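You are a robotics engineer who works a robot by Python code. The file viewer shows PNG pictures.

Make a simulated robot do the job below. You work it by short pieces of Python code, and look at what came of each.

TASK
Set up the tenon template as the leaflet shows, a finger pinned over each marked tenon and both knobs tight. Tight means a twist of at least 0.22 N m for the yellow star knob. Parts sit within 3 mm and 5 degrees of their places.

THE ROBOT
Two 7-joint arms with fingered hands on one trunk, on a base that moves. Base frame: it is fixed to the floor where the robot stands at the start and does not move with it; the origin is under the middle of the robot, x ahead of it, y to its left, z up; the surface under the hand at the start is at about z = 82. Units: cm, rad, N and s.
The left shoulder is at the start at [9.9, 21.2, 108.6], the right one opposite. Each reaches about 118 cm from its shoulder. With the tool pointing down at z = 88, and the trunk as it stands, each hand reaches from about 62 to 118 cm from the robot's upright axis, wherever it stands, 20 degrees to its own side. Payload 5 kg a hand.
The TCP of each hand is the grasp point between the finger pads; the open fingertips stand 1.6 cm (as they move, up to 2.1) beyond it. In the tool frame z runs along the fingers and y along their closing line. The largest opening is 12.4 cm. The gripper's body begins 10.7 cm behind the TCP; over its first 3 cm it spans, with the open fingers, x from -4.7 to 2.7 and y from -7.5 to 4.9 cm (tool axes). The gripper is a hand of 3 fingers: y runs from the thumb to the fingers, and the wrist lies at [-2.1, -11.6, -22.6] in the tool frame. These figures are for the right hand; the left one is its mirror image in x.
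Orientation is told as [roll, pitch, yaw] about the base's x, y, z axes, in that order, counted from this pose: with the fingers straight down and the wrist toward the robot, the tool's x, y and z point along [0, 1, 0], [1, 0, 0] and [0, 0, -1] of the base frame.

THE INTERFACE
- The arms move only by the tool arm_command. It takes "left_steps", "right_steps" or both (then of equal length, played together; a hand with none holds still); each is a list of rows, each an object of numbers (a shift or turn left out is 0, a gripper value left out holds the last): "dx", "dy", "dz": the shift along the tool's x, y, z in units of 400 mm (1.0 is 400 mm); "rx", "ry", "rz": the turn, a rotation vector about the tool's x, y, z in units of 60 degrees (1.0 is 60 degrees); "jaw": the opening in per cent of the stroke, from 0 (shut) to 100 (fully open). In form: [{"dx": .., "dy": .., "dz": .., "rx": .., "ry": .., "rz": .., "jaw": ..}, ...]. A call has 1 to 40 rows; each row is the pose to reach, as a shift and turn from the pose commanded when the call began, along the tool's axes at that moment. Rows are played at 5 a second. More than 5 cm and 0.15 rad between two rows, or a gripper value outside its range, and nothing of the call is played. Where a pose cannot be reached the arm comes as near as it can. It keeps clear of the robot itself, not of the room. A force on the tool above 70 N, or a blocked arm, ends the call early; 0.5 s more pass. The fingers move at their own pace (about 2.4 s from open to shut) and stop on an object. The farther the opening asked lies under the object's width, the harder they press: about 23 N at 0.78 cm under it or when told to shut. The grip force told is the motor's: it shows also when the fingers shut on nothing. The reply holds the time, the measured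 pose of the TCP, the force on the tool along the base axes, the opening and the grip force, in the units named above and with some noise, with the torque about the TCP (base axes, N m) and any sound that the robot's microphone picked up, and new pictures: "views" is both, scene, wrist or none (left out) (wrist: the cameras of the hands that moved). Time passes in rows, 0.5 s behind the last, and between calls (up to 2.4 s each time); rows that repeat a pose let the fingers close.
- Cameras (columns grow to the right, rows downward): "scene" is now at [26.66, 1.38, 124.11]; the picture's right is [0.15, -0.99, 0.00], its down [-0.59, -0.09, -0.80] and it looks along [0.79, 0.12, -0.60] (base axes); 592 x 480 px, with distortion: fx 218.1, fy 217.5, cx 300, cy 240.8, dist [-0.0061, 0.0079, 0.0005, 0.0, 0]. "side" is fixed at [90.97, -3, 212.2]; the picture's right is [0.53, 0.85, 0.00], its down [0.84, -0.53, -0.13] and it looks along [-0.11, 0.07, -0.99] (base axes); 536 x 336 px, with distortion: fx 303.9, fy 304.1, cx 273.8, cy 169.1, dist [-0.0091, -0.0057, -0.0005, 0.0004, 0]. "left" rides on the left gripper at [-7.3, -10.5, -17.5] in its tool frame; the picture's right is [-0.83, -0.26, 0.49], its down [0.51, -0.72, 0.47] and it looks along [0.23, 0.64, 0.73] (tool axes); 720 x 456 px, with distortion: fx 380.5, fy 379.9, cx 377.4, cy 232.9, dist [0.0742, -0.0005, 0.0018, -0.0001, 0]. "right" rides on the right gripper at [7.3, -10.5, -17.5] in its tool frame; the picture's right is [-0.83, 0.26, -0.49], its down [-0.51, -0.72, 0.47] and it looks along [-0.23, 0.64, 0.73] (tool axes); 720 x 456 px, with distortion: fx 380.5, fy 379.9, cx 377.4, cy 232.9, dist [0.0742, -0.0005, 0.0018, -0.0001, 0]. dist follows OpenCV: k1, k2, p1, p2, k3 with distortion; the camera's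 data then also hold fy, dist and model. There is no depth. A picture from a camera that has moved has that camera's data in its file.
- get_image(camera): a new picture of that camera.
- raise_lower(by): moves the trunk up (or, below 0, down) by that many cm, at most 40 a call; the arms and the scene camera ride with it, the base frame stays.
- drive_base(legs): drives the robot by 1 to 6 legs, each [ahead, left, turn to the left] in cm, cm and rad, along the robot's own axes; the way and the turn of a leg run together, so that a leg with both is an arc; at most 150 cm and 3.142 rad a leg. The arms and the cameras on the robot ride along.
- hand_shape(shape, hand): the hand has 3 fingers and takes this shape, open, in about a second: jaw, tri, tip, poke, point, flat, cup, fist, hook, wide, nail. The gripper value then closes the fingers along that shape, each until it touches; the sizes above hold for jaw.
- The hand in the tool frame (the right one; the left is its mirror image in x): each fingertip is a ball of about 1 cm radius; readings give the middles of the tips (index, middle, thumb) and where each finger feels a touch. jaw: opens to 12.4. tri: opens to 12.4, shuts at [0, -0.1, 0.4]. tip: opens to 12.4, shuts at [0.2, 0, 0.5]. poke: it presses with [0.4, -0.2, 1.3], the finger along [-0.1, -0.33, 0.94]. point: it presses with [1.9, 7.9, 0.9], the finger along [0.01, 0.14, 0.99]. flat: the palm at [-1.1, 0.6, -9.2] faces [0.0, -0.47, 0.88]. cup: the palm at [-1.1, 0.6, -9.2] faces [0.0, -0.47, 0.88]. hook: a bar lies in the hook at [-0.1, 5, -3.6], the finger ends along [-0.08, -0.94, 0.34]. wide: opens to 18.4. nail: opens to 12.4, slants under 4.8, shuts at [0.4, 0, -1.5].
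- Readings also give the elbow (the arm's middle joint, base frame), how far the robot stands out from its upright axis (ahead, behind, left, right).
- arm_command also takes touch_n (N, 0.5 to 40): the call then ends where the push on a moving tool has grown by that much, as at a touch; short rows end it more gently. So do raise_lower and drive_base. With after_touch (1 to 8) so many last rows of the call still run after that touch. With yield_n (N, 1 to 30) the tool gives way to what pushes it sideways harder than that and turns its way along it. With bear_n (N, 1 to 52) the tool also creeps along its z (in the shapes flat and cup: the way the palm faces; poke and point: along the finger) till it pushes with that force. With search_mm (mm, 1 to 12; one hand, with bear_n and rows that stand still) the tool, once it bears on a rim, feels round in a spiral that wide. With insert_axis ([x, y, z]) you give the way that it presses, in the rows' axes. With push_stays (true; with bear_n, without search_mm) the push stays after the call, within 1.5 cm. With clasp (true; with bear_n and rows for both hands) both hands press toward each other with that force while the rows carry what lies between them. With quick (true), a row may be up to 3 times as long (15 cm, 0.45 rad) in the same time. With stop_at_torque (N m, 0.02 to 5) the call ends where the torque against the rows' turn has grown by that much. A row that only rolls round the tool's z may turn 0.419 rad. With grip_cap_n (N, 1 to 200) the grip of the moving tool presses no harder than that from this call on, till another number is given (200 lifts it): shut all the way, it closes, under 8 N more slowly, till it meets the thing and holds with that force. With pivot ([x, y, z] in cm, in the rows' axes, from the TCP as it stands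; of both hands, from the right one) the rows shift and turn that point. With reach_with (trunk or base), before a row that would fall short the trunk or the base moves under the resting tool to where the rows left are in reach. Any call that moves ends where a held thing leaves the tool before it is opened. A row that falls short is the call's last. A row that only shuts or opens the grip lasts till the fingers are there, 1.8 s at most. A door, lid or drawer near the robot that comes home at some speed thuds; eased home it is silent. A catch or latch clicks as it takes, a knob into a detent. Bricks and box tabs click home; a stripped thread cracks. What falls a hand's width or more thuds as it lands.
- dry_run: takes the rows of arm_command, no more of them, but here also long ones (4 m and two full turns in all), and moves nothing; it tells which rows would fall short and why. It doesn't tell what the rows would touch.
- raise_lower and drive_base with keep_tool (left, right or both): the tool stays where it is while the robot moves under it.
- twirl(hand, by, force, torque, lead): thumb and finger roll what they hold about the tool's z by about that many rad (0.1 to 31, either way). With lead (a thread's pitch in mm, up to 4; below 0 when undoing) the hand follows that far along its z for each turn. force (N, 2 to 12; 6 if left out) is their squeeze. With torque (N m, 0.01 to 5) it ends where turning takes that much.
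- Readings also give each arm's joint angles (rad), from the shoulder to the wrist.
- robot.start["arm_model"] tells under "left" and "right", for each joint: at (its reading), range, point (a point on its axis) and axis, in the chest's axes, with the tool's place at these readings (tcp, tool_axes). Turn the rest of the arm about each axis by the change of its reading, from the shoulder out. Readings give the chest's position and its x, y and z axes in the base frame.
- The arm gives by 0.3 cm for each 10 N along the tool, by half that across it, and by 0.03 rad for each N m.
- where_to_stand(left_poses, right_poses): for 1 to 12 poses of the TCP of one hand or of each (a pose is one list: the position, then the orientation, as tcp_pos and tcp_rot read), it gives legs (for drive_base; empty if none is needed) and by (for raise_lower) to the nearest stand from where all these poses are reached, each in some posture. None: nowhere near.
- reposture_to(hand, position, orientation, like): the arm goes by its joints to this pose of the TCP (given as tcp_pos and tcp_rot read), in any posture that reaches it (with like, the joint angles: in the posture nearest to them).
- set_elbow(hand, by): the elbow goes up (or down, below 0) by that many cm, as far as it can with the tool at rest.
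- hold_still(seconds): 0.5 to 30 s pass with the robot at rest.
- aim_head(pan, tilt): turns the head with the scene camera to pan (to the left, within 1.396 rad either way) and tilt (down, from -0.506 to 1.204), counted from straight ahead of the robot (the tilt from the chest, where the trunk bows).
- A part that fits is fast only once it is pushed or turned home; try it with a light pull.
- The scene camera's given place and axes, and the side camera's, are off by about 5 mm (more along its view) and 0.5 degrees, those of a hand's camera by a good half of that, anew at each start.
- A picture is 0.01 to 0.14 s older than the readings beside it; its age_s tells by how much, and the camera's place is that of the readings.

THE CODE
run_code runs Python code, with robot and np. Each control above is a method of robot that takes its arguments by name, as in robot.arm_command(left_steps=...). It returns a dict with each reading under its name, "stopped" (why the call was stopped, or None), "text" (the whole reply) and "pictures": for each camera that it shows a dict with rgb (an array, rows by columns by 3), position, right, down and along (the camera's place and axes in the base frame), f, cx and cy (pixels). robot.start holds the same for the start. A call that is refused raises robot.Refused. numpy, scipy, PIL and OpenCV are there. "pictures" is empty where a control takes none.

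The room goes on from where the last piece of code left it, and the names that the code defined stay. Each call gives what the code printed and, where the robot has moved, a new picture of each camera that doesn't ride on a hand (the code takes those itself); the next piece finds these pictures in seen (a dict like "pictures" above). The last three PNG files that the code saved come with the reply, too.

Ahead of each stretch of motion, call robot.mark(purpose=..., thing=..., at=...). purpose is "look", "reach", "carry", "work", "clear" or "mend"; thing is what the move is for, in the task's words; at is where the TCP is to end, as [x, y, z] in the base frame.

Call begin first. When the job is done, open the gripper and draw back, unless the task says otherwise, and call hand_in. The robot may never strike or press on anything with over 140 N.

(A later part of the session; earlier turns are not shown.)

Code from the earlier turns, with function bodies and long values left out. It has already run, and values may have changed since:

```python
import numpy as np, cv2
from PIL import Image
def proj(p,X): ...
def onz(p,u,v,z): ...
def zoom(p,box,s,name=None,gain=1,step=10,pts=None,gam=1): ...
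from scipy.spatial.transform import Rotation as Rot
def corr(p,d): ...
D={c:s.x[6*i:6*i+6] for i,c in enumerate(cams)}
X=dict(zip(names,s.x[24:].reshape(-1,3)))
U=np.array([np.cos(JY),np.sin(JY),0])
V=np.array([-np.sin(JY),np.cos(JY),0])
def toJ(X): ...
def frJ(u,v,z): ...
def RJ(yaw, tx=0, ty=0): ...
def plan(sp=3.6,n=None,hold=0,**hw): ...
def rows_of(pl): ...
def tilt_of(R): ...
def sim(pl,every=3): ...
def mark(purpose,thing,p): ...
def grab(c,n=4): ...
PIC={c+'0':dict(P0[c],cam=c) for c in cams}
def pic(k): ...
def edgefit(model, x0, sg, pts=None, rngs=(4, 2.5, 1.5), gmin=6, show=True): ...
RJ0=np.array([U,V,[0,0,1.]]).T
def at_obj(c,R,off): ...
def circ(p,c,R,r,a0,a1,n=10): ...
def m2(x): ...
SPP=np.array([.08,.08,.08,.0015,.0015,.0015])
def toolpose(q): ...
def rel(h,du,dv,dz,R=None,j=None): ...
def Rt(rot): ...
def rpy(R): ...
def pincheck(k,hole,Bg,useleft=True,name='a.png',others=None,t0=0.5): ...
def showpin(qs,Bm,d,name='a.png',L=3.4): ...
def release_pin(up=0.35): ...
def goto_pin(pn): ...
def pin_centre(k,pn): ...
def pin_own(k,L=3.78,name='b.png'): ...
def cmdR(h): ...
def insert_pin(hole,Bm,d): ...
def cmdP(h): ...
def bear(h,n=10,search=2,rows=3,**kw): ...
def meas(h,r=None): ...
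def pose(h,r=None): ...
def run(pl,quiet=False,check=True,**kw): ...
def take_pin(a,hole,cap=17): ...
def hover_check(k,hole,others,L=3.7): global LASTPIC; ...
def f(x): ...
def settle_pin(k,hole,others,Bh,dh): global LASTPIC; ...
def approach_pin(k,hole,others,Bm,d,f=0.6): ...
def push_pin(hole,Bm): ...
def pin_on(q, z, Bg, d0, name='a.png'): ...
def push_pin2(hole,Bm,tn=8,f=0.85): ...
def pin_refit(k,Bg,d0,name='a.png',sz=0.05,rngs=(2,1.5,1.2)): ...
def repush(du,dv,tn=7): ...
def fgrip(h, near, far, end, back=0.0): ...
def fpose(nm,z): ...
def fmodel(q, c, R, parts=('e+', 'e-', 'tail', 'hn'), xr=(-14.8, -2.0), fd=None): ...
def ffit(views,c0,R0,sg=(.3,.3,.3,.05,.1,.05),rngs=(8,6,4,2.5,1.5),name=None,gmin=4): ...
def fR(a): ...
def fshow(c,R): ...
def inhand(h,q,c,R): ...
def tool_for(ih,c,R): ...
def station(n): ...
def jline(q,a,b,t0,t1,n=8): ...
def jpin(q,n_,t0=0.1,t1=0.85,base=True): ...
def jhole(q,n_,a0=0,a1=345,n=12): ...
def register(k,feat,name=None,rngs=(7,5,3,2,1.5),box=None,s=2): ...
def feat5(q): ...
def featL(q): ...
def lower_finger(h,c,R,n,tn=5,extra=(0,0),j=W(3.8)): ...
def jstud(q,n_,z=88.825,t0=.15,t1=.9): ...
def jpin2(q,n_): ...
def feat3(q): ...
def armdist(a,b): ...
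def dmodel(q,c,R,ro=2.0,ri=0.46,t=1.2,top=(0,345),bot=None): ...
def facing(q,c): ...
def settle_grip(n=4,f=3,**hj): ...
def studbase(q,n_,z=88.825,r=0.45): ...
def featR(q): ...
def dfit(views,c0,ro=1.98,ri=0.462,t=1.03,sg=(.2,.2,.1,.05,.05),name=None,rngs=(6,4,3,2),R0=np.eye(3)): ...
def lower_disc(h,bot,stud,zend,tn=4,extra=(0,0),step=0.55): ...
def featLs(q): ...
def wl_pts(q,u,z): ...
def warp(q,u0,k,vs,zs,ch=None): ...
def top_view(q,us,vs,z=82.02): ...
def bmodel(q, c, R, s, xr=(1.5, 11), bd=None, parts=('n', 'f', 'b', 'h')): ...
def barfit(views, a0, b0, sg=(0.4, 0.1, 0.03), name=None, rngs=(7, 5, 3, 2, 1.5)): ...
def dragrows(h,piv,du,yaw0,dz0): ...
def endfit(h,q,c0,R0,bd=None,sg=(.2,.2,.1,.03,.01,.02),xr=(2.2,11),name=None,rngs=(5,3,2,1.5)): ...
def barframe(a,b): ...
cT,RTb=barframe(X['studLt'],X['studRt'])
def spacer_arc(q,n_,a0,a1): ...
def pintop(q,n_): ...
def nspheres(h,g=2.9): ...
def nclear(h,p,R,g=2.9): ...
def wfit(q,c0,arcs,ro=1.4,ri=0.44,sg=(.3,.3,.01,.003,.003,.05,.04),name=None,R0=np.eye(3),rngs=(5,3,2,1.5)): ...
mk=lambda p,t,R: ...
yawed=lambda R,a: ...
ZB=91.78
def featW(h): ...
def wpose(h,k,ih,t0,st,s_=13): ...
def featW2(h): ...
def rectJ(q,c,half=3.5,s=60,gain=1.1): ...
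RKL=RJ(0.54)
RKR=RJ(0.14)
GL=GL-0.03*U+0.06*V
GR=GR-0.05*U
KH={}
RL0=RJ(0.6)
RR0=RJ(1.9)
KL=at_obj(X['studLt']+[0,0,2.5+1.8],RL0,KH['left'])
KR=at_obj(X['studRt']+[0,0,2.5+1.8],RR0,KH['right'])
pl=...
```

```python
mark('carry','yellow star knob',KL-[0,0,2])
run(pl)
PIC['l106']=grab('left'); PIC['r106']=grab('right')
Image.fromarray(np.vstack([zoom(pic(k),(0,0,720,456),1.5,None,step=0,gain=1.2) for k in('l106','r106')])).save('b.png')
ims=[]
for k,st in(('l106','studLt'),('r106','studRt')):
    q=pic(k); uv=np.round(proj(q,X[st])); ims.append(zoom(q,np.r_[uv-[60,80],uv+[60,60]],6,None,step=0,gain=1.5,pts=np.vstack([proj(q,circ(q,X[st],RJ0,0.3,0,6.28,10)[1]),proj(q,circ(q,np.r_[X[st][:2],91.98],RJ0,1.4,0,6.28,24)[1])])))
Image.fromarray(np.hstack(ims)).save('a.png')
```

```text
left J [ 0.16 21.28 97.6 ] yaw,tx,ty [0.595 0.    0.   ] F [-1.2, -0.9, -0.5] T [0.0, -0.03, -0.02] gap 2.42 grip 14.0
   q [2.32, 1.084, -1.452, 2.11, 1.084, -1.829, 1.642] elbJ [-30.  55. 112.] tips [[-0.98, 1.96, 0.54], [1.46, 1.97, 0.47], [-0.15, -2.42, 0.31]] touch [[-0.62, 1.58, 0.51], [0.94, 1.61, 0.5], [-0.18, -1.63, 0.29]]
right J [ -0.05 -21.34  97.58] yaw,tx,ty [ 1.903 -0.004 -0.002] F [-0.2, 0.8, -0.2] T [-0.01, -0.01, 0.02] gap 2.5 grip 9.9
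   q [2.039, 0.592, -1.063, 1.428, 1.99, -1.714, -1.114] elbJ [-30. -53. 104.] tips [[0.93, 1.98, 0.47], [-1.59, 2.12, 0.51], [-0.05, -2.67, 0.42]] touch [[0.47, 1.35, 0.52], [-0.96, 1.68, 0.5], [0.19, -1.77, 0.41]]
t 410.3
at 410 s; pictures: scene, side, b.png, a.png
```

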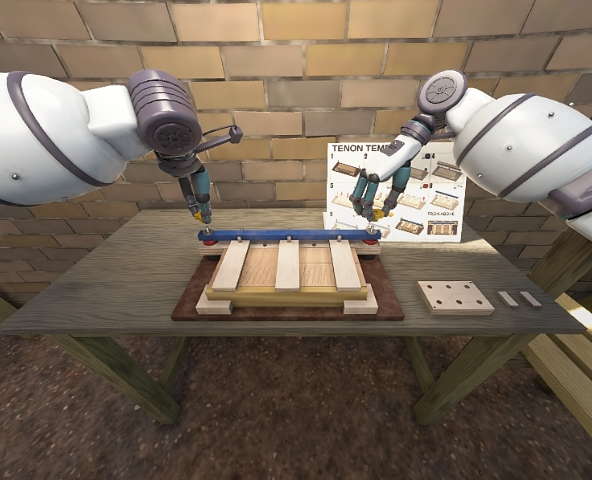

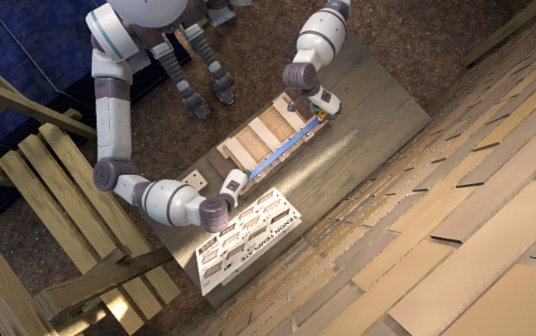

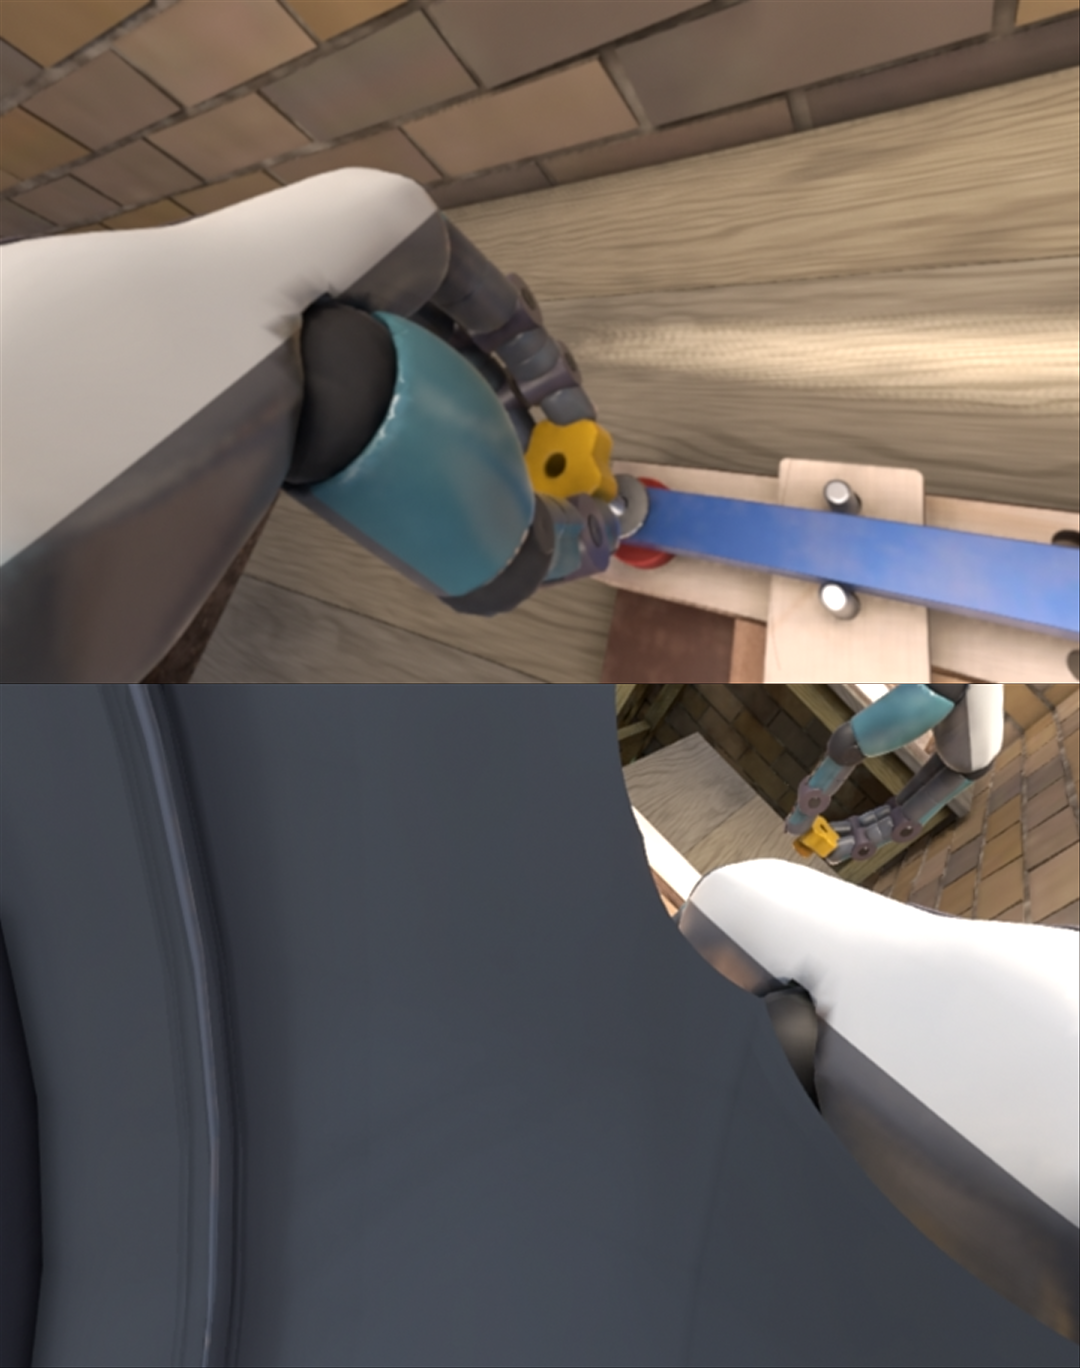

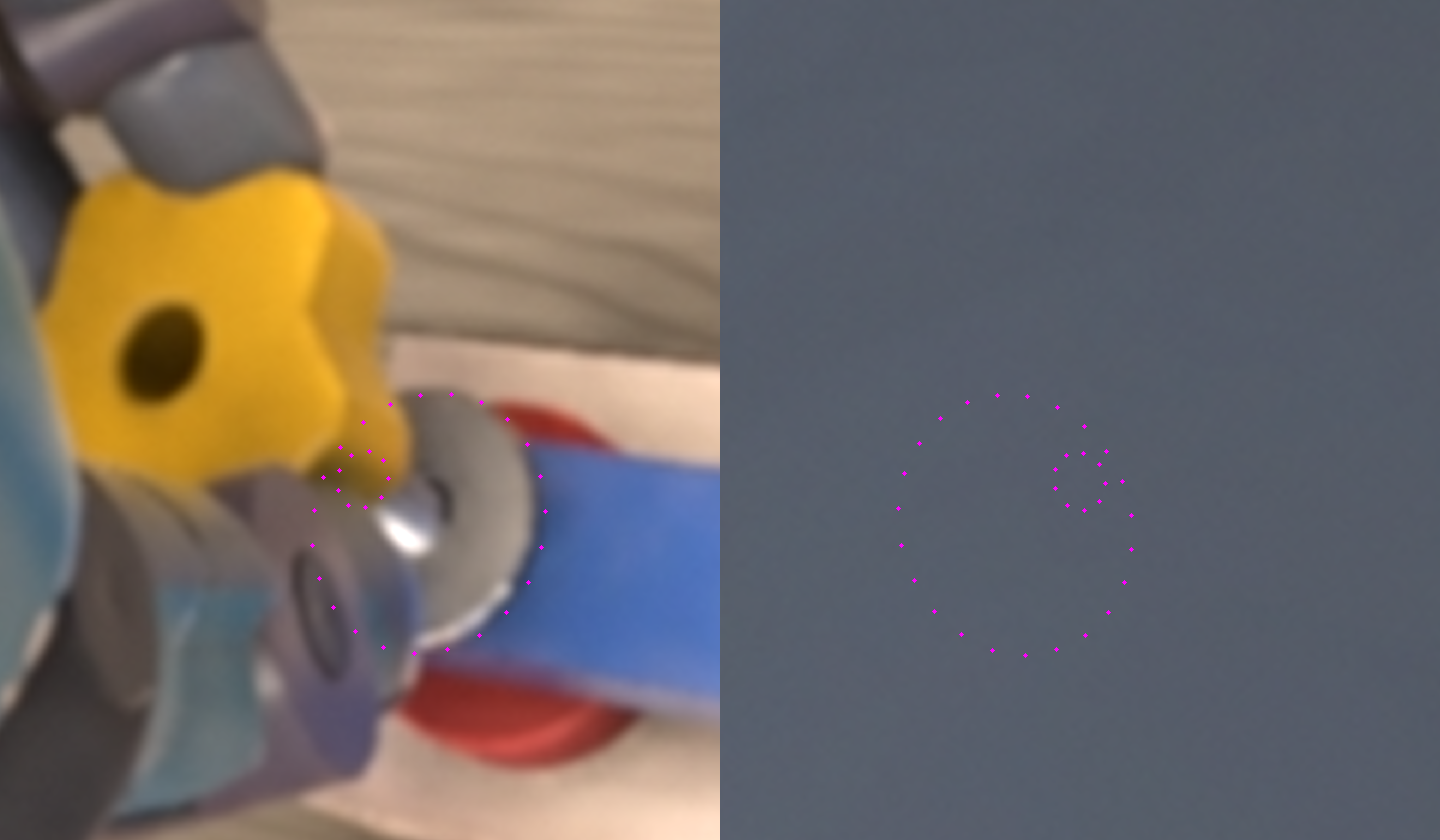

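```python
SD=dict(r0=1.85,a=0.25,t=1.45,rh=0.46)
def star(q,c,R,a0,a1,dz=0,n=10,sd=SD):
    a=np.radians(np.linspace(a0,a1,n)); r=sd['r0']+sd['a']*np.cos(5*a); dr=-5*sd['a']*np.sin(5*a)
    e=np.cos(a)[:,None]*R[:,0]+np.sin(a)[:,None]*R[:,1]; t=-np.sin(a)[:,None]*R[:,0]+np.cos(a)[:,None]*R[:,1]
    d=dr[:,None]*e+r[:,None]*t
    return (q,c+r[:,None]*e-dz*R[:,2],d/np.linalg.norm(d,axis=1)[:,None])
def kframe(q,h,x):
    # knob frame: x axis to the lobe between the two fingers, z up
    pc,Rc_=toolpose(q); s=1 if h=='left' else -1
    R0=np.array([[0,1,0],[1,0,0],[0,0,-1.]]).T@Rot.from_rotvec([0,0,0.07*s]).as_matrix()
    return pc+Rc_@(KH[h]+x[:3]),Rc_@Rot.from_rotvec(x[3:6]).as_matrix()@R0
def kmodel(q,h,x,sd=SD):
    c,R=kframe(q,h,x); s=1 if h=='left' else -1
    return [circ(q,c,R,sd['rh'],0,5.9,16),star(q,c,R,s*-70,s*55,0,20,sd),star(q,c,R,s*-150,s*-85,0,10,sd),star(q,c,R,s*-145,s*-80,sd['t'],10,sd)]
def kshow(q,h,x,sd=SD,s=8):
    uv=np.round(proj(q,kframe(q,h,x)[0])); return zoom(q,np.r_[uv-45,uv+45],s,None,step=0,gain=1.3,pts=np.vstack([proj(q,Xs) for q_,Xs,ds in kmodel(q,h,x,sd)]))
Image.fromarray(np.hstack([kshow(pic('l105'),'left',np.zeros(6)),kshow(pic('l106'),'left',np.zeros(6))])).save('a.png')
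```

```text
at 410 s; pictures: a.png
```

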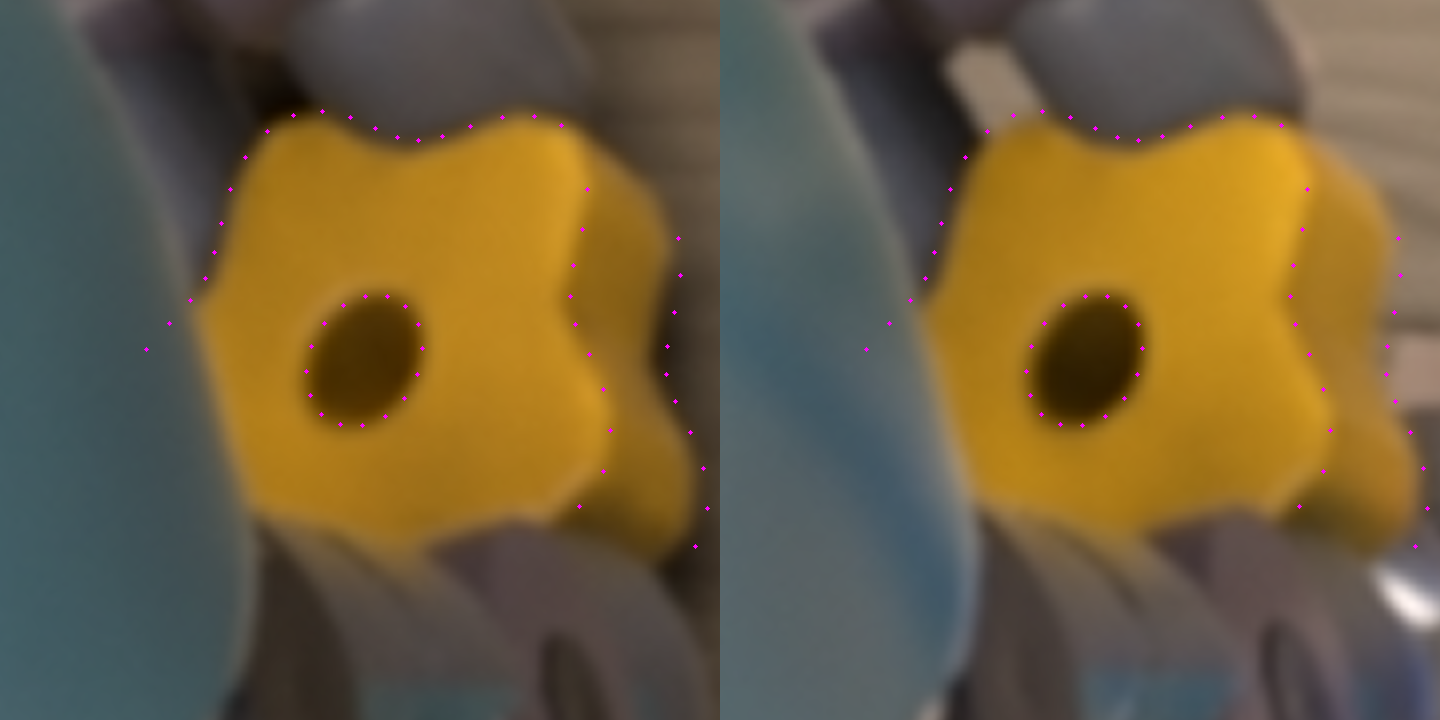

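```python
sdx=lambda y:dict(r0=y[0],a=y[1],t=y[2],rh=y[3])
q=pic('l105'); q2=pic('r105')
y=edgefit(lambda y:kmodel(q,'left',np.r_[y[4],y[5],0,0,0,y[6]],sdx(y))+kmodel(q2,'right',np.r_[y[7],y[8],0,0,0,y[9]],sdx(y)),[1.82,.25,1.3,.47,0,0,0,0,0,0],[.1,.05,.2,.03,.05,.05,.1,.05,.05,.1],rngs=(2.5,2,1.5),gmin=3)
print(y); SD.update(sdx(y)); KX={'left':np.r_[y[4:6],0,0,0,y[6]],'right':np.r_[y[7:9],0,0,0,y[9]]}
def kfit(h,k,sg=(.05,.05,.03,.03,.03,.05)):
    q=pic(k); x=edgefit(lambda x:kmodel(q,h,x,SD),KX[h],sg,rngs=(2.5,2,1.5),gmin=3); c,R=kframe(q,h,x)
    print(h,'dx',x-KX[h],'top',toJ(c),'axis',RJ0.T@R[:,2],'bottom',toJ(c-2.5*R[:,2])); return x,c,R
x5,_,_=kfit('left','l105')
def featK(h):
    st,hn,pn,pf=('studLt','h2n','h1n','h1f') if h=='left' else ('studRt','h4n','h5n','h5f'); s=-1 if h=='left' else 1
    def f(q):
        c=np.r_[X[st][:2],ZB]
        o=[pintop(q,pn),pintop(q,pf)]+bmodel(q,c,RTb,s,(2.3,6.5),bd=dict(w=1.15,t=1.7,rh=.45,end=2.48),parts='nf')
        cw=np.r_[X[st][:2],91.95]
        o+=[circ(q,cw,facing(q,cw),1.37,*np.radians((-20,110) if h=='left' else (-110,20)),10)]
        return o
    return f
register('l106',featK('left'),'c.png',rngs=(4,3,2,1.5))
x6,c,R=kfit('left','l106'); print('need',toJ(X['studLt'])-toJ(c-2.5*R[:,2]), 'tcp',toJ(toolpose(pic('l106'))[0]))
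Image.fromarray(np.hstack([kshow(pic('l105'),'left',x5),kshow(pic('l106'),'left',x6)])).save('a.png')
```

```text
res [('le', 0.03), ('le', 0.05), ('le', -0.14), ('le', -0.08), ('ri', -0.02), ('ri', 0.19), ('ri', -0.18), ('ri', 0.04)]
[ 1.794  0.264  1.275  0.46  -0.016 -0.011 -0.015  0.016 -0.011  0.013]
res [('le', 0.02), ('le', -0.01), ('le', -0.19), ('le', -0.08)]
left dx [-0.002 -0.    -0.005  0.01   0.004 -0.004] top [-1.383 43.138 84.53 ] axis [0.011 0.002 1.   ] bottom [-1.411 43.133 82.03 ]
res [('le', 1.27), ('le', 1.17), ('le', 0.44), ('le', 1.0), ('le', 0.15)]
l106 [0.09 0.   0.07] [2.2 2.5 4.3]
res [('le', 0.13), ('le', 0.02), ('le', -0.04), ('le', 0.05)]
left dx [-0.017 -0.006  0.005  0.02  -0.014 -0.01 ] top [ 0.288 21.483 97.59 ] axis [0.009 0.023 1.   ] bottom [ 0.266 21.426 95.091]
need [-0.048  0.157 -1.568] tcp [ 0.24  21.195 97.369]
at 410 s; pictures: c.png, a.png
```

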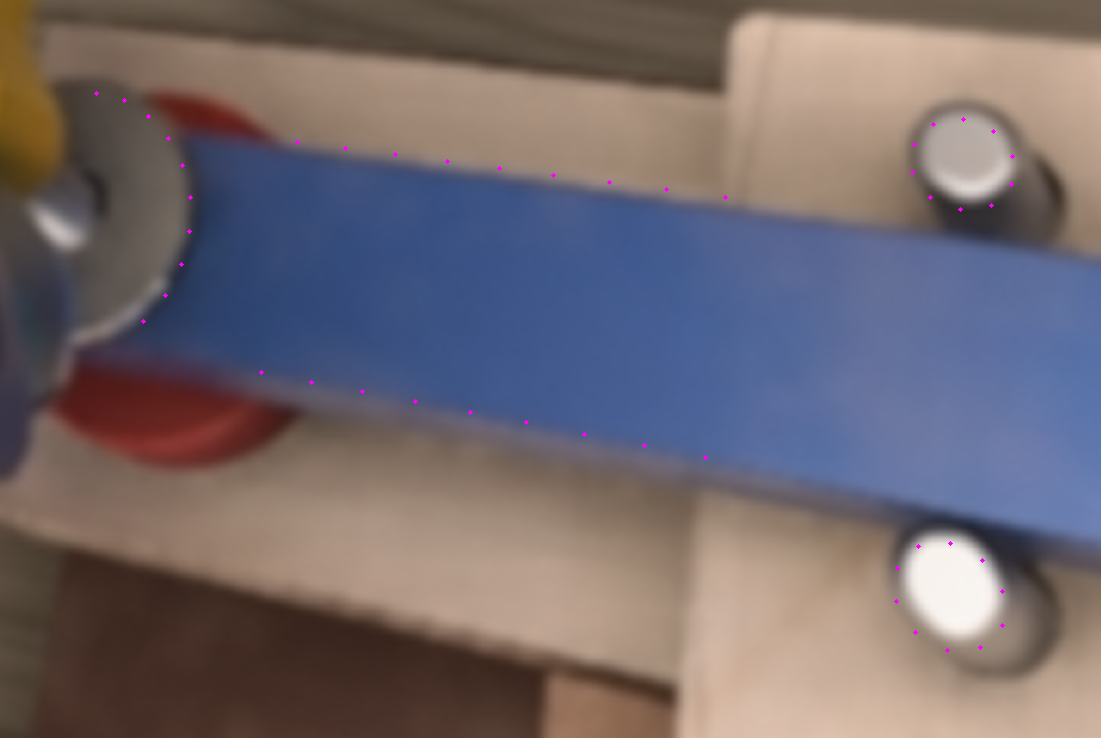

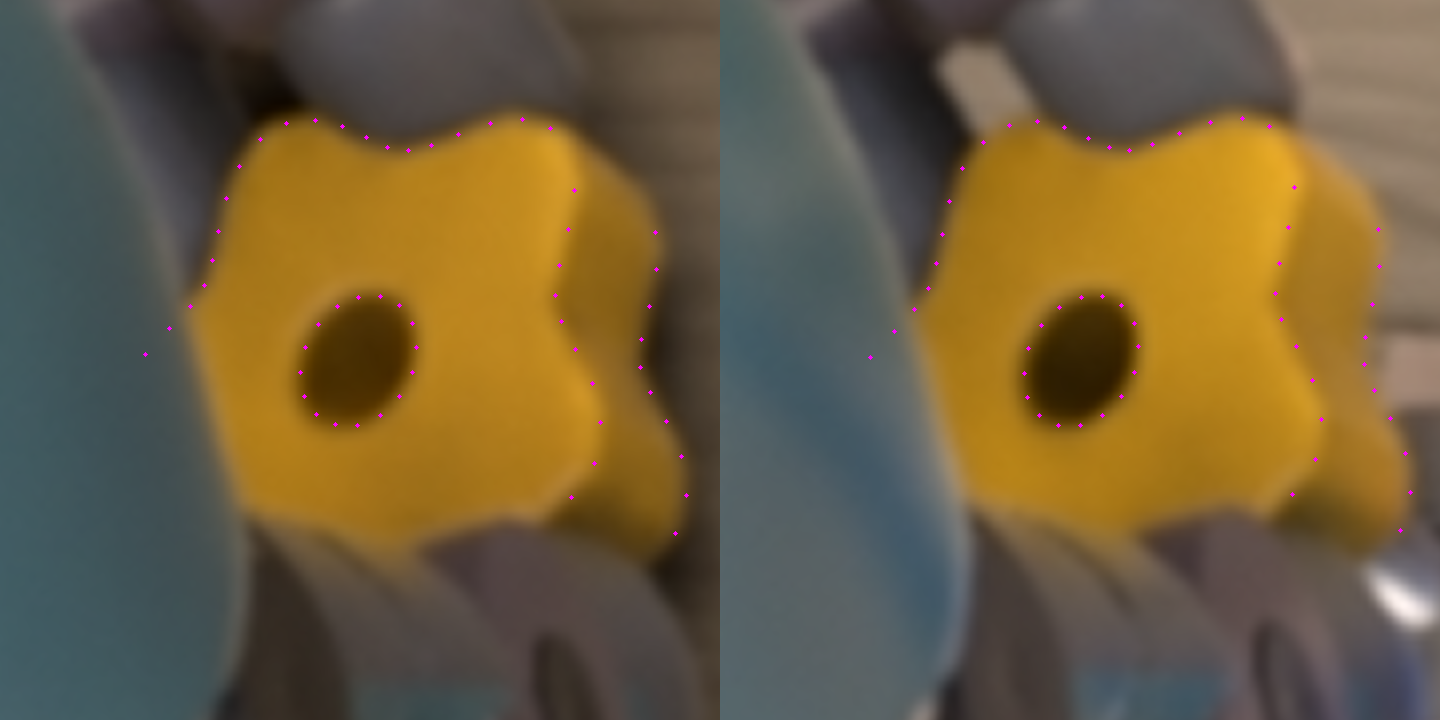

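```python
print(SPP)
q0=corr(PIC['l106'],D['left']); print('unregistered tcp',toJ(toolpose(q0)[0]))
def pinc(q,n):
    Xs=pintop(q,n)[1]; A=np.c_[2*Xs[:,:2],np.ones(len(Xs))]; s=np.linalg.lstsq(A,(Xs[:,:2]**2).sum(1),rcond=None)[0]; return np.r_[s[:2],Xs[:,2].mean()]
for n in('h1n','h1f'): print(n,toJ(pinc(q0,n)),proj(q0,pinc(q0,n)))
ims=[]
for Xc in(pinc(q0,'h1n'),pinc(q0,'h1f'),np.r_[X['studLt'][:2],91.98]):
    uv=np.round(proj(q0,Xc)); r=24; ims.append(zoom(q0,np.r_[uv-r,uv+r],10,None,step=5,gain=1.3,pts=[proj(q0,Xc)]))
Image.fromarray(np.hstack(ims)).save('a.png')
PIC['s106']=grab('scene',8); qs=pic('s106')
ims=[]
for st in('studLt','studRt'):
    uv=np.round(proj(qs,X[st])); ims.append(zoom(qs,np.r_[uv-[18,24],uv+[18,12]],18,None,step=0,gain=1.4,pts=[proj(qs,X[st]+[0,0,d]) for d in(-1.5,0,1.7,4.2)]))
Image.fromarray(np.hstack(ims)).save('b.png')
```

```text
[0.08  0.08  0.08  0.002 0.002 0.002]
unregistered tcp [ 0.14 21.25 97.47]
h1n [-1.583 13.165 91.575] [556.424 399.247]
h1f [ 2.017 13.18  91.575] [558.846 329.331]
at 410 s; pictures: a.png, b.png
```

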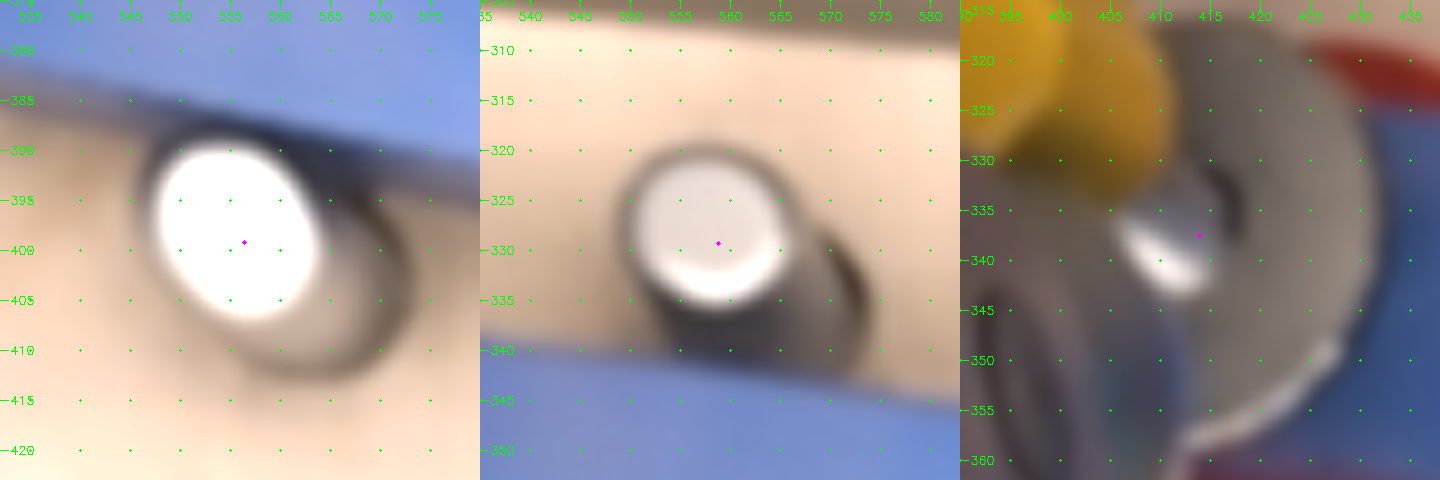

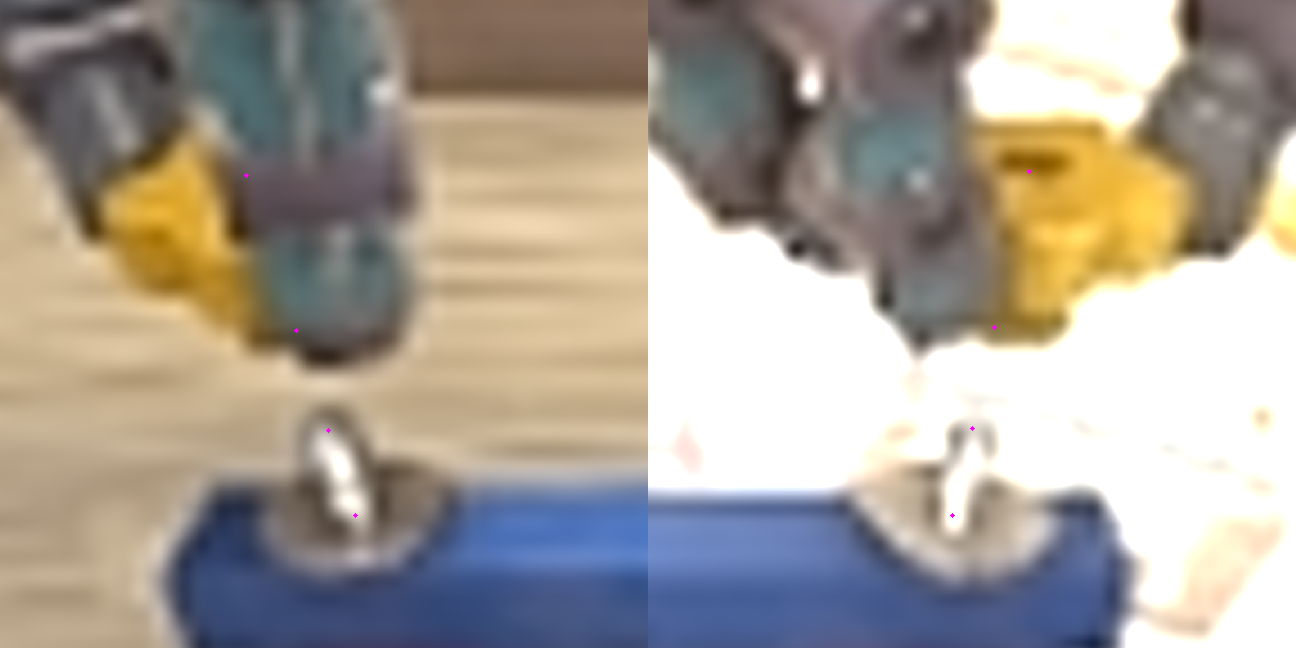

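```python
mark('carry','yellow star knob',KL-[0,0,2])
pR,RR=pose('right'); cR=pR+RR@KH['right']
prof_=[0.06,0.18,0.305,0.43,0.555,0.68,0.805,0.92,0.98,1,1,1,1,1,1]
rr=[]
for s in prof_:
    R=RJ(1.9-1.15*s); rr.append((at_obj(cR,R,KH['right']),R,0))
ds=[0.05,0.2,0.45,0.7,0.95,1.15,1.35,1.5,1.62,1.74,1.86,2.0,2.15,2.3,2.3]
ll=[rel('left',0.03*min(1,(i+1)/3),0.23*min(1,(i+1)/3),-d,j=0) for i,d in enumerate(ds)]
run({'left':ll,'right':rr},touch_n=3)
PIC['l107']=grab('left'); PIC['r107']=grab('right')
Image.fromarray(np.vstack([zoom(pic(k),(0,0,720,456),1.5,None,step=0,gain=1.2) for k in('l107','r107')])).save('b.png')
x7,c,R=kfit('left','l107'); Image.fromarray(kshow(pic('l107'),'left',x7)).save('a.png')
```

```text
left J [ 0.26 21.61 95.26] yaw,tx,ty [0.595 0.002 0.   ] F [-1.7, -0.2, -0.5] T [0.01, 0.03, 0.01] gap 2.42 grip 14.1
   q [2.299, 1.093, -1.478, 2.121, 1.056, -1.798, 1.658] elbJ [-30.  56. 112.] tips [[-0.98, 1.96, 0.54], [1.46, 1.97, 0.47], [-0.15, -2.42, 0.31]] touch [[-0.6, 1.64, 0.43], [0.98, 1.54, 0.59], [-0.13, -1.65, 0.32]]
right J [  0.13 -21.14  97.46] yaw,tx,ty [ 0.752 -0.001  0.   ] F [0.0, 0.4, 0.4] T [0.01, 0.02, -0.03] gap 2.5 grip 9.8
   q [2.068, 0.812, -1.155, 1.84, 1.494, -1.258, 0.11] elbJ [-37. -60. 106.] tips [[0.93, 1.98, 0.47], [-1.52, 2.14, 0.5], [0.08, -2.52, 0.34]] touch [[0.53, 1.45, 0.53], [-0.96, 1.73, 0.52], [0.06, -1.85, 0.41]]
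t 413.5
res [('le', 0.03), ('le', -0.01), ('le', -0.15), ('le', -0.05)]
left dx [-0.022 -0.007  0.004  0.021  0.001 -0.009] top [ 0.282 21.647 95.387] axis [0.019 0.011 1.   ] bottom [ 0.235 21.619 92.888]
at 414 s; pictures: scene, side, b.png, a.png
```

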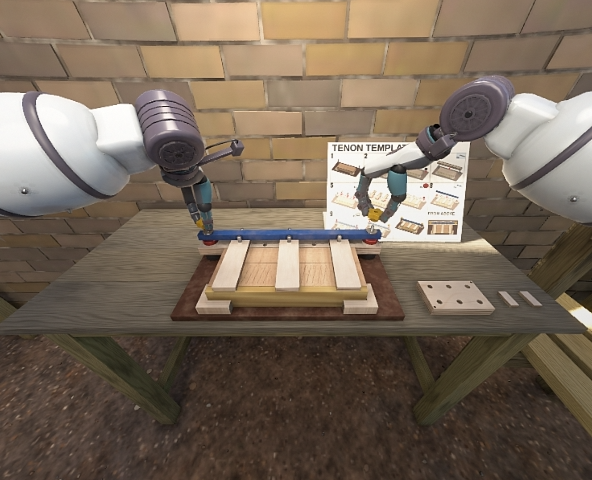

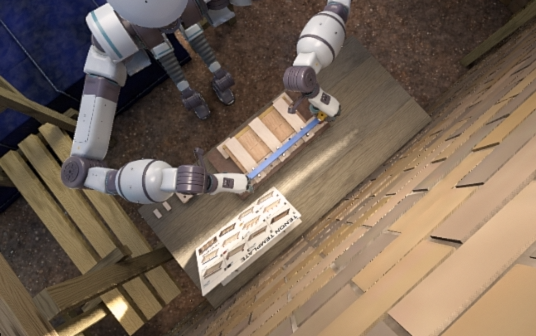

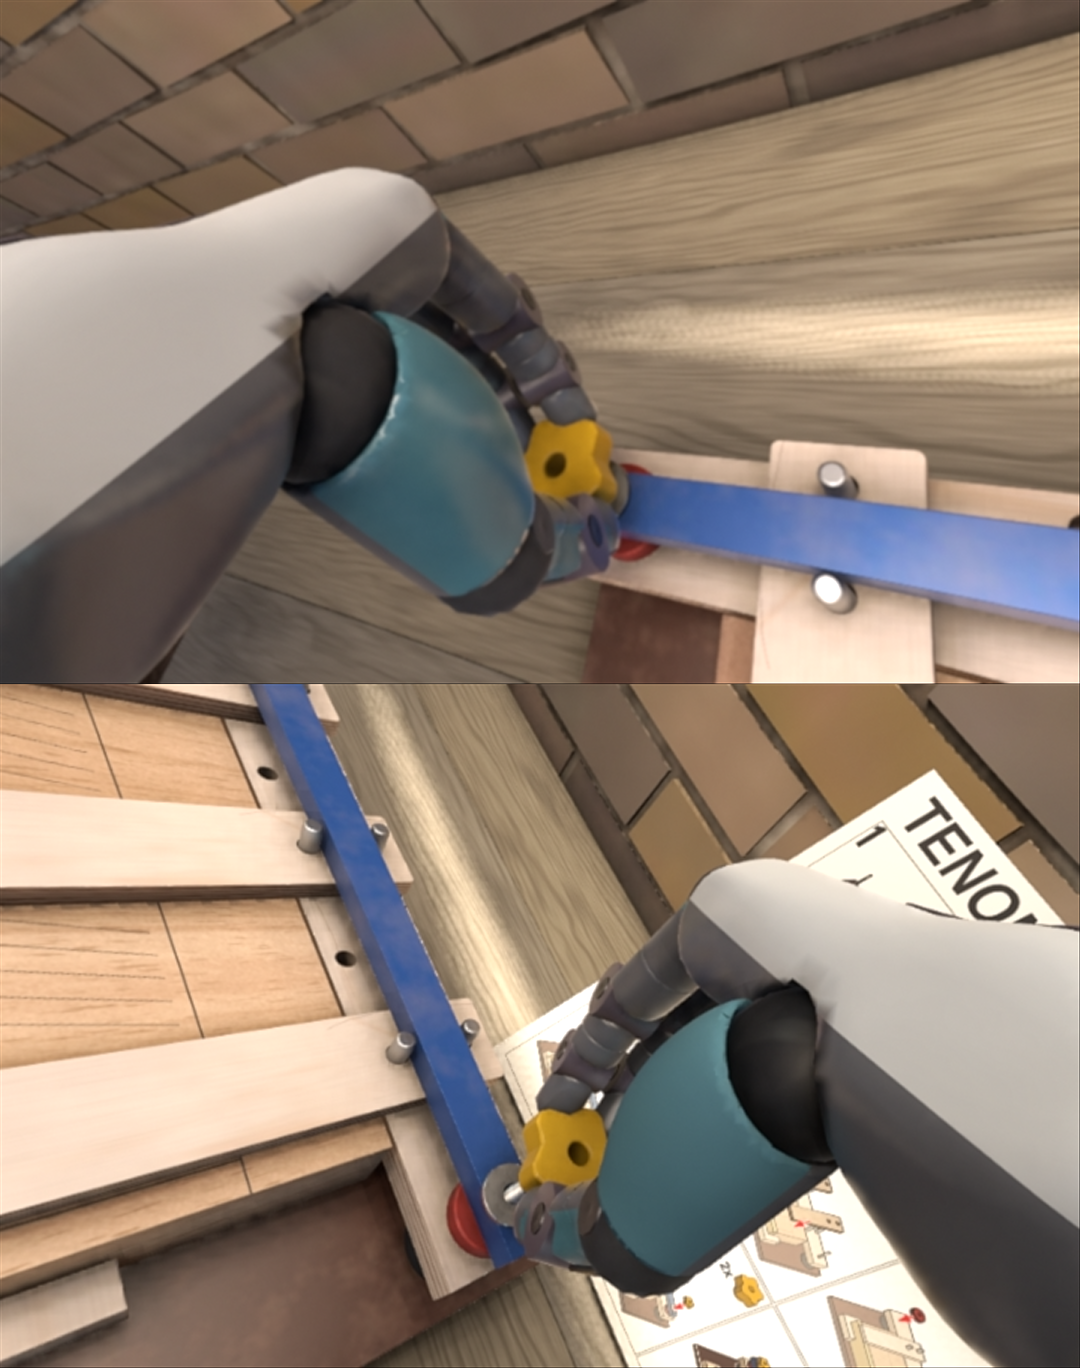

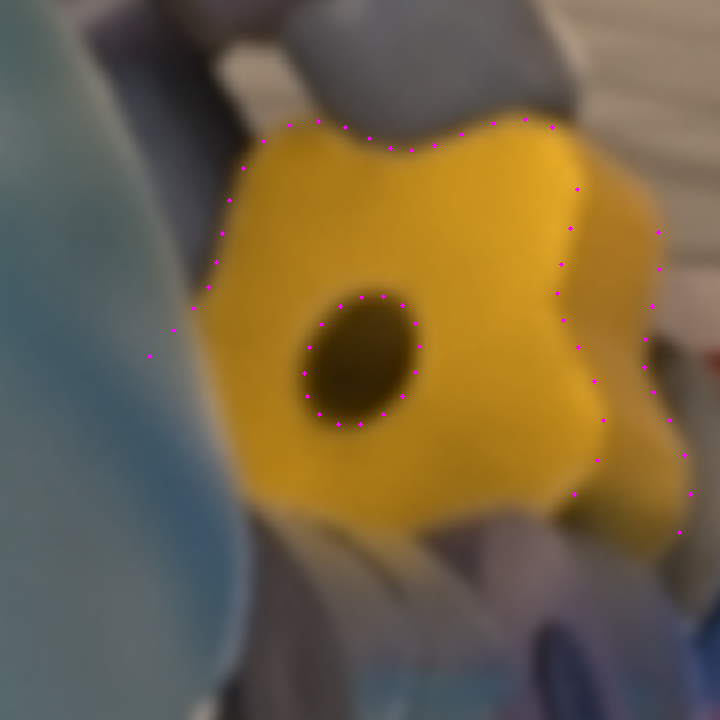

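```python
def featKR(q):
    c=np.r_[X['studRt'][:2],ZB]; cw=np.r_[X['studRt'][:2],91.95]
    return [jhole(q,'h4n'),jhole(q,'h2n'),pintop(q,'h5n'),pintop(q,'h5f'),pintop(q,'h3n'),pintop(q,'h3f')]+bmodel(q,c,RTb,1,(3.3,6.5),bd=dict(w=1.15,t=1.7,rh=.45,end=2.48),parts='nf')+[circ(q,cw,facing(q,cw),1.37,*np.radians((-110,20)),10)]
q0=corr(PIC['r107'],D['right']); print('unregistered tcp',toJ(toolpose(q0)[0]))
x0_,c,R=kfit('right','r107'); print('need unreg',toJ(X['studRt'])-toJ(c-2.5*R[:,2]))
register('r107',featKR,'c.png',rngs=(4,3,2,1.5))
x7r,c,R=kfit('right','r107'); print('need',toJ(X['studRt'])-toJ(c-2.5*R[:,2]), 'tcp',toJ(toolpose(pic('r107'))[0]))
q=pic('r107'); cw=np.r_[X['studRt'][:2],91.98]; uv=np.round(proj(q,cw))
Image.fromarray(np.hstack([kshow(q,'right',x7r),zoom(q,np.r_[uv-30,uv+30],12,None,step=0,gain=1.3,pts=np.vstack([proj(q,circ(q,cw,RJ0,r,0,6.28,n)[1]) for r,n in((0.4,14),(1.4,28))]))])).save('a.png')
```

```text
unregistered tcp [  0.213 -21.165  97.415]
res [('ri', 0.2), ('ri', 0.0), ('ri', -0.22), ('ri', 0.24)]
right dx [ 0.045 -0.061  0.026 -0.002 -0.027  0.002] top [  0.329 -21.338  97.723] axis [-0.024  0.019  1.   ] bottom [  0.388 -21.386  95.224]
need unreg [-0.052  0.082 -1.717]
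res [('ri', 0.15), ('ri', 0.21), ('ri', -0.14), ('ri', -0.55), ('ri', 0.6), ('ri', -0.23), ('ri', 0.17), ('ri', 0.24), ('ri', -0.19)]
r107 [ 0.06 -0.   -0.17] [ 0.1 -2.9 -5.8]
res [('ri', 0.2), ('ri', 0.0), ('ri', -0.22), ('ri', 0.24)]
right dx [ 0.045 -0.061  0.026 -0.002 -0.027  0.002] top [  0.241 -21.385  97.859] axis [-0.023  0.022  0.999] bottom [  0.298 -21.44   95.36 ]
need [ 0.038  0.136 -1.852] tcp [  0.124 -21.213  97.55 ]
at 414 s; pictures: c.png, a.png
```

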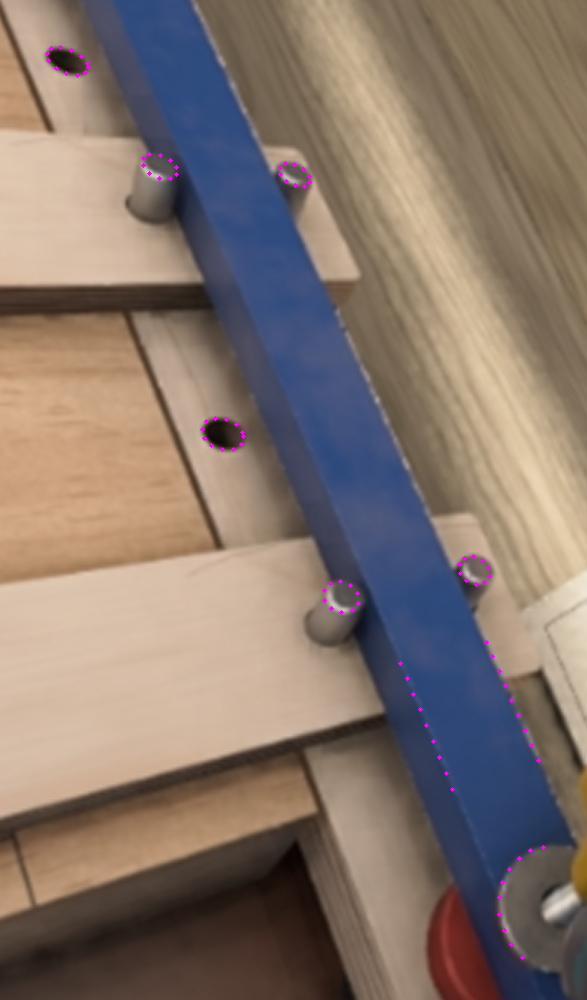

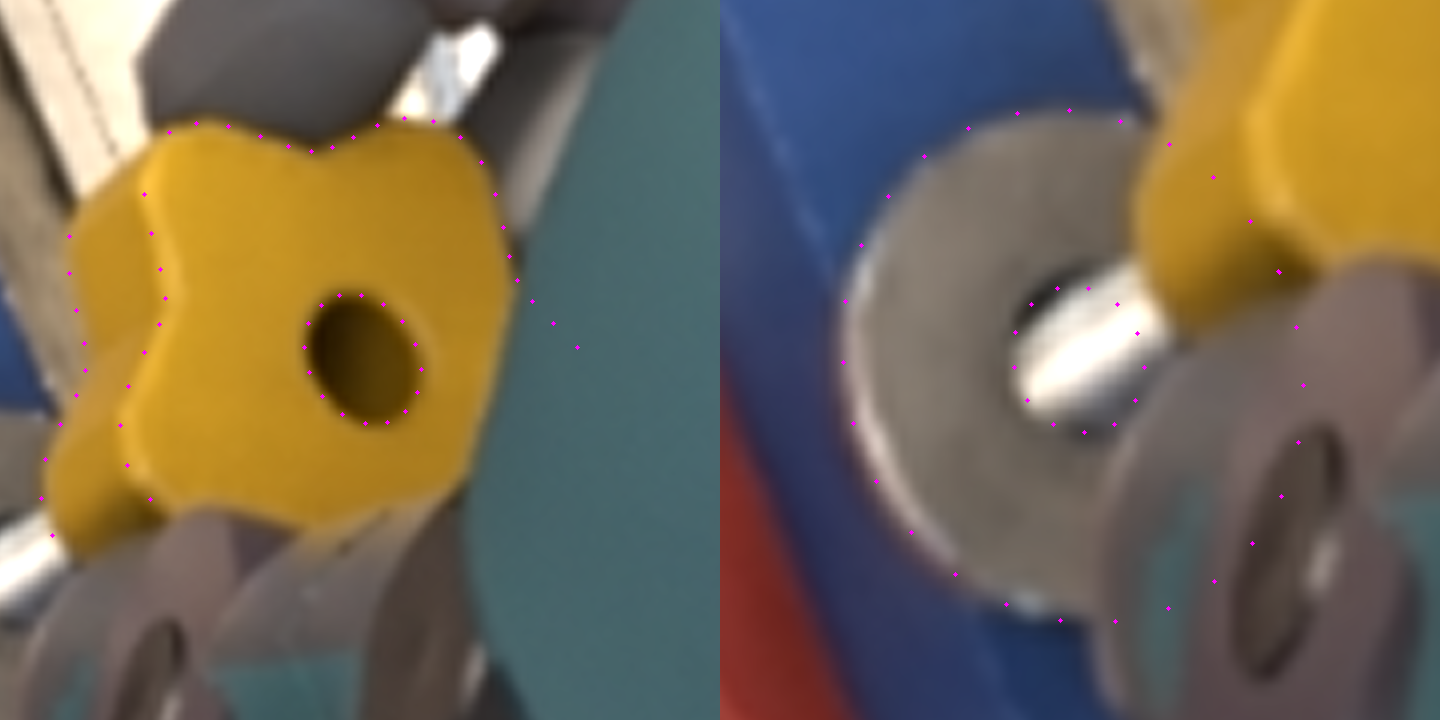

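```python
mark('carry','yellow star knob',frJ(0.15,-21.05,94.9))
ds=[0.1,0.45,0.9,1.35,1.62,1.8,1.95,2.12,2.3,2.45,2.6,2.75,2.9,3.05,3.2,3.2]
rr=[rel('right',0.01*min(1,(i+1)/3),0.11*min(1,(i+1)/3),-d,j=0) for i,d in enumerate(ds)]
ll=[rel('left',-0.03*min(1,(i+1)/3),0,-max(0,d-2.3),j=0) for i,d in enumerate(ds)]
run({'left':ll,'right':rr},touch_n=3)
PIC['l108']=grab('left'); PIC['r108']=grab('right')
x8,c,R=kfit('left','l108'); x8r,c,R=kfit('right','r108')
Image.fromarray(np.hstack([kshow(pic('l108'),'left',x8),kshow(pic('r108'),'right',x8r)])).save('a.png')
```

```text
STOPPED: stopped in row 14 (right hand): the force on the tool changed by as much as was asked; the commanded pose now lies on the row's line, as far along as the tool got
left J [ 0.07 21.47 94.89] yaw,tx,ty [ 0.595 -0.001  0.002] F [1.0, 0.1, -0.1] T [0.06, -0.05, -0.02] gap 2.45 grip 14.2
   q [2.293, 1.096, -1.477, 2.126, 1.051, -1.798, 1.66] elbJ [-31.  56. 111.] tips [[-0.94, 2.04, 0.31], [1.46, 1.97, 0.47], [-0.15, -2.42, 0.31]] touch [[-0.64, 1.65, 0.33], [1.02, 1.63, 0.5], [-0.09, -1.61, 0.3]]
right J [  0.01 -21.1   94.76] yaw,tx,ty [ 0.752 -0.003 -0.002] F [1.0, -1.1, 1.1] T [0.06, -0.07, 0.0] gap 2.59 grip 11.8
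   q [2.047, 0.824, -1.185, 1.852, 1.471, -1.216, 0.11] elbJ [-37. -60. 105.] tips [[0.8, 1.95, 0.52], [-1.52, 2.14, 0.5], [0.05, -2.5, 0.38]] touch [[0.4, 1.5, 0.49], [-0.95, 1.75, 0.53], [0.08, -1.82, 0.33]]
t 416.8
res [('le', 0.01), ('le', 0.0), ('le', -0.21), ('le', -0.04)]
left dx [-0.044 -0.011  0.005  0.004  0.019 -0.01 ] top [ 0.296 21.678 95.102] axis [ 0.011 -0.014  1.   ] bottom [ 0.269 21.714 92.603]
res [('ri', 0.09), ('ri', -0.05), ('ri', -0.15), ('ri', 0.04)]
right dx [ 0.025 -0.041  0.011  0.003 -0.014  0.003] top [  0.408 -21.317  95.14 ] axis [-0.013  0.013  1.   ] bottom [  0.439 -21.348  92.64 ]
at 417 s; pictures: scene, side, a.png
```

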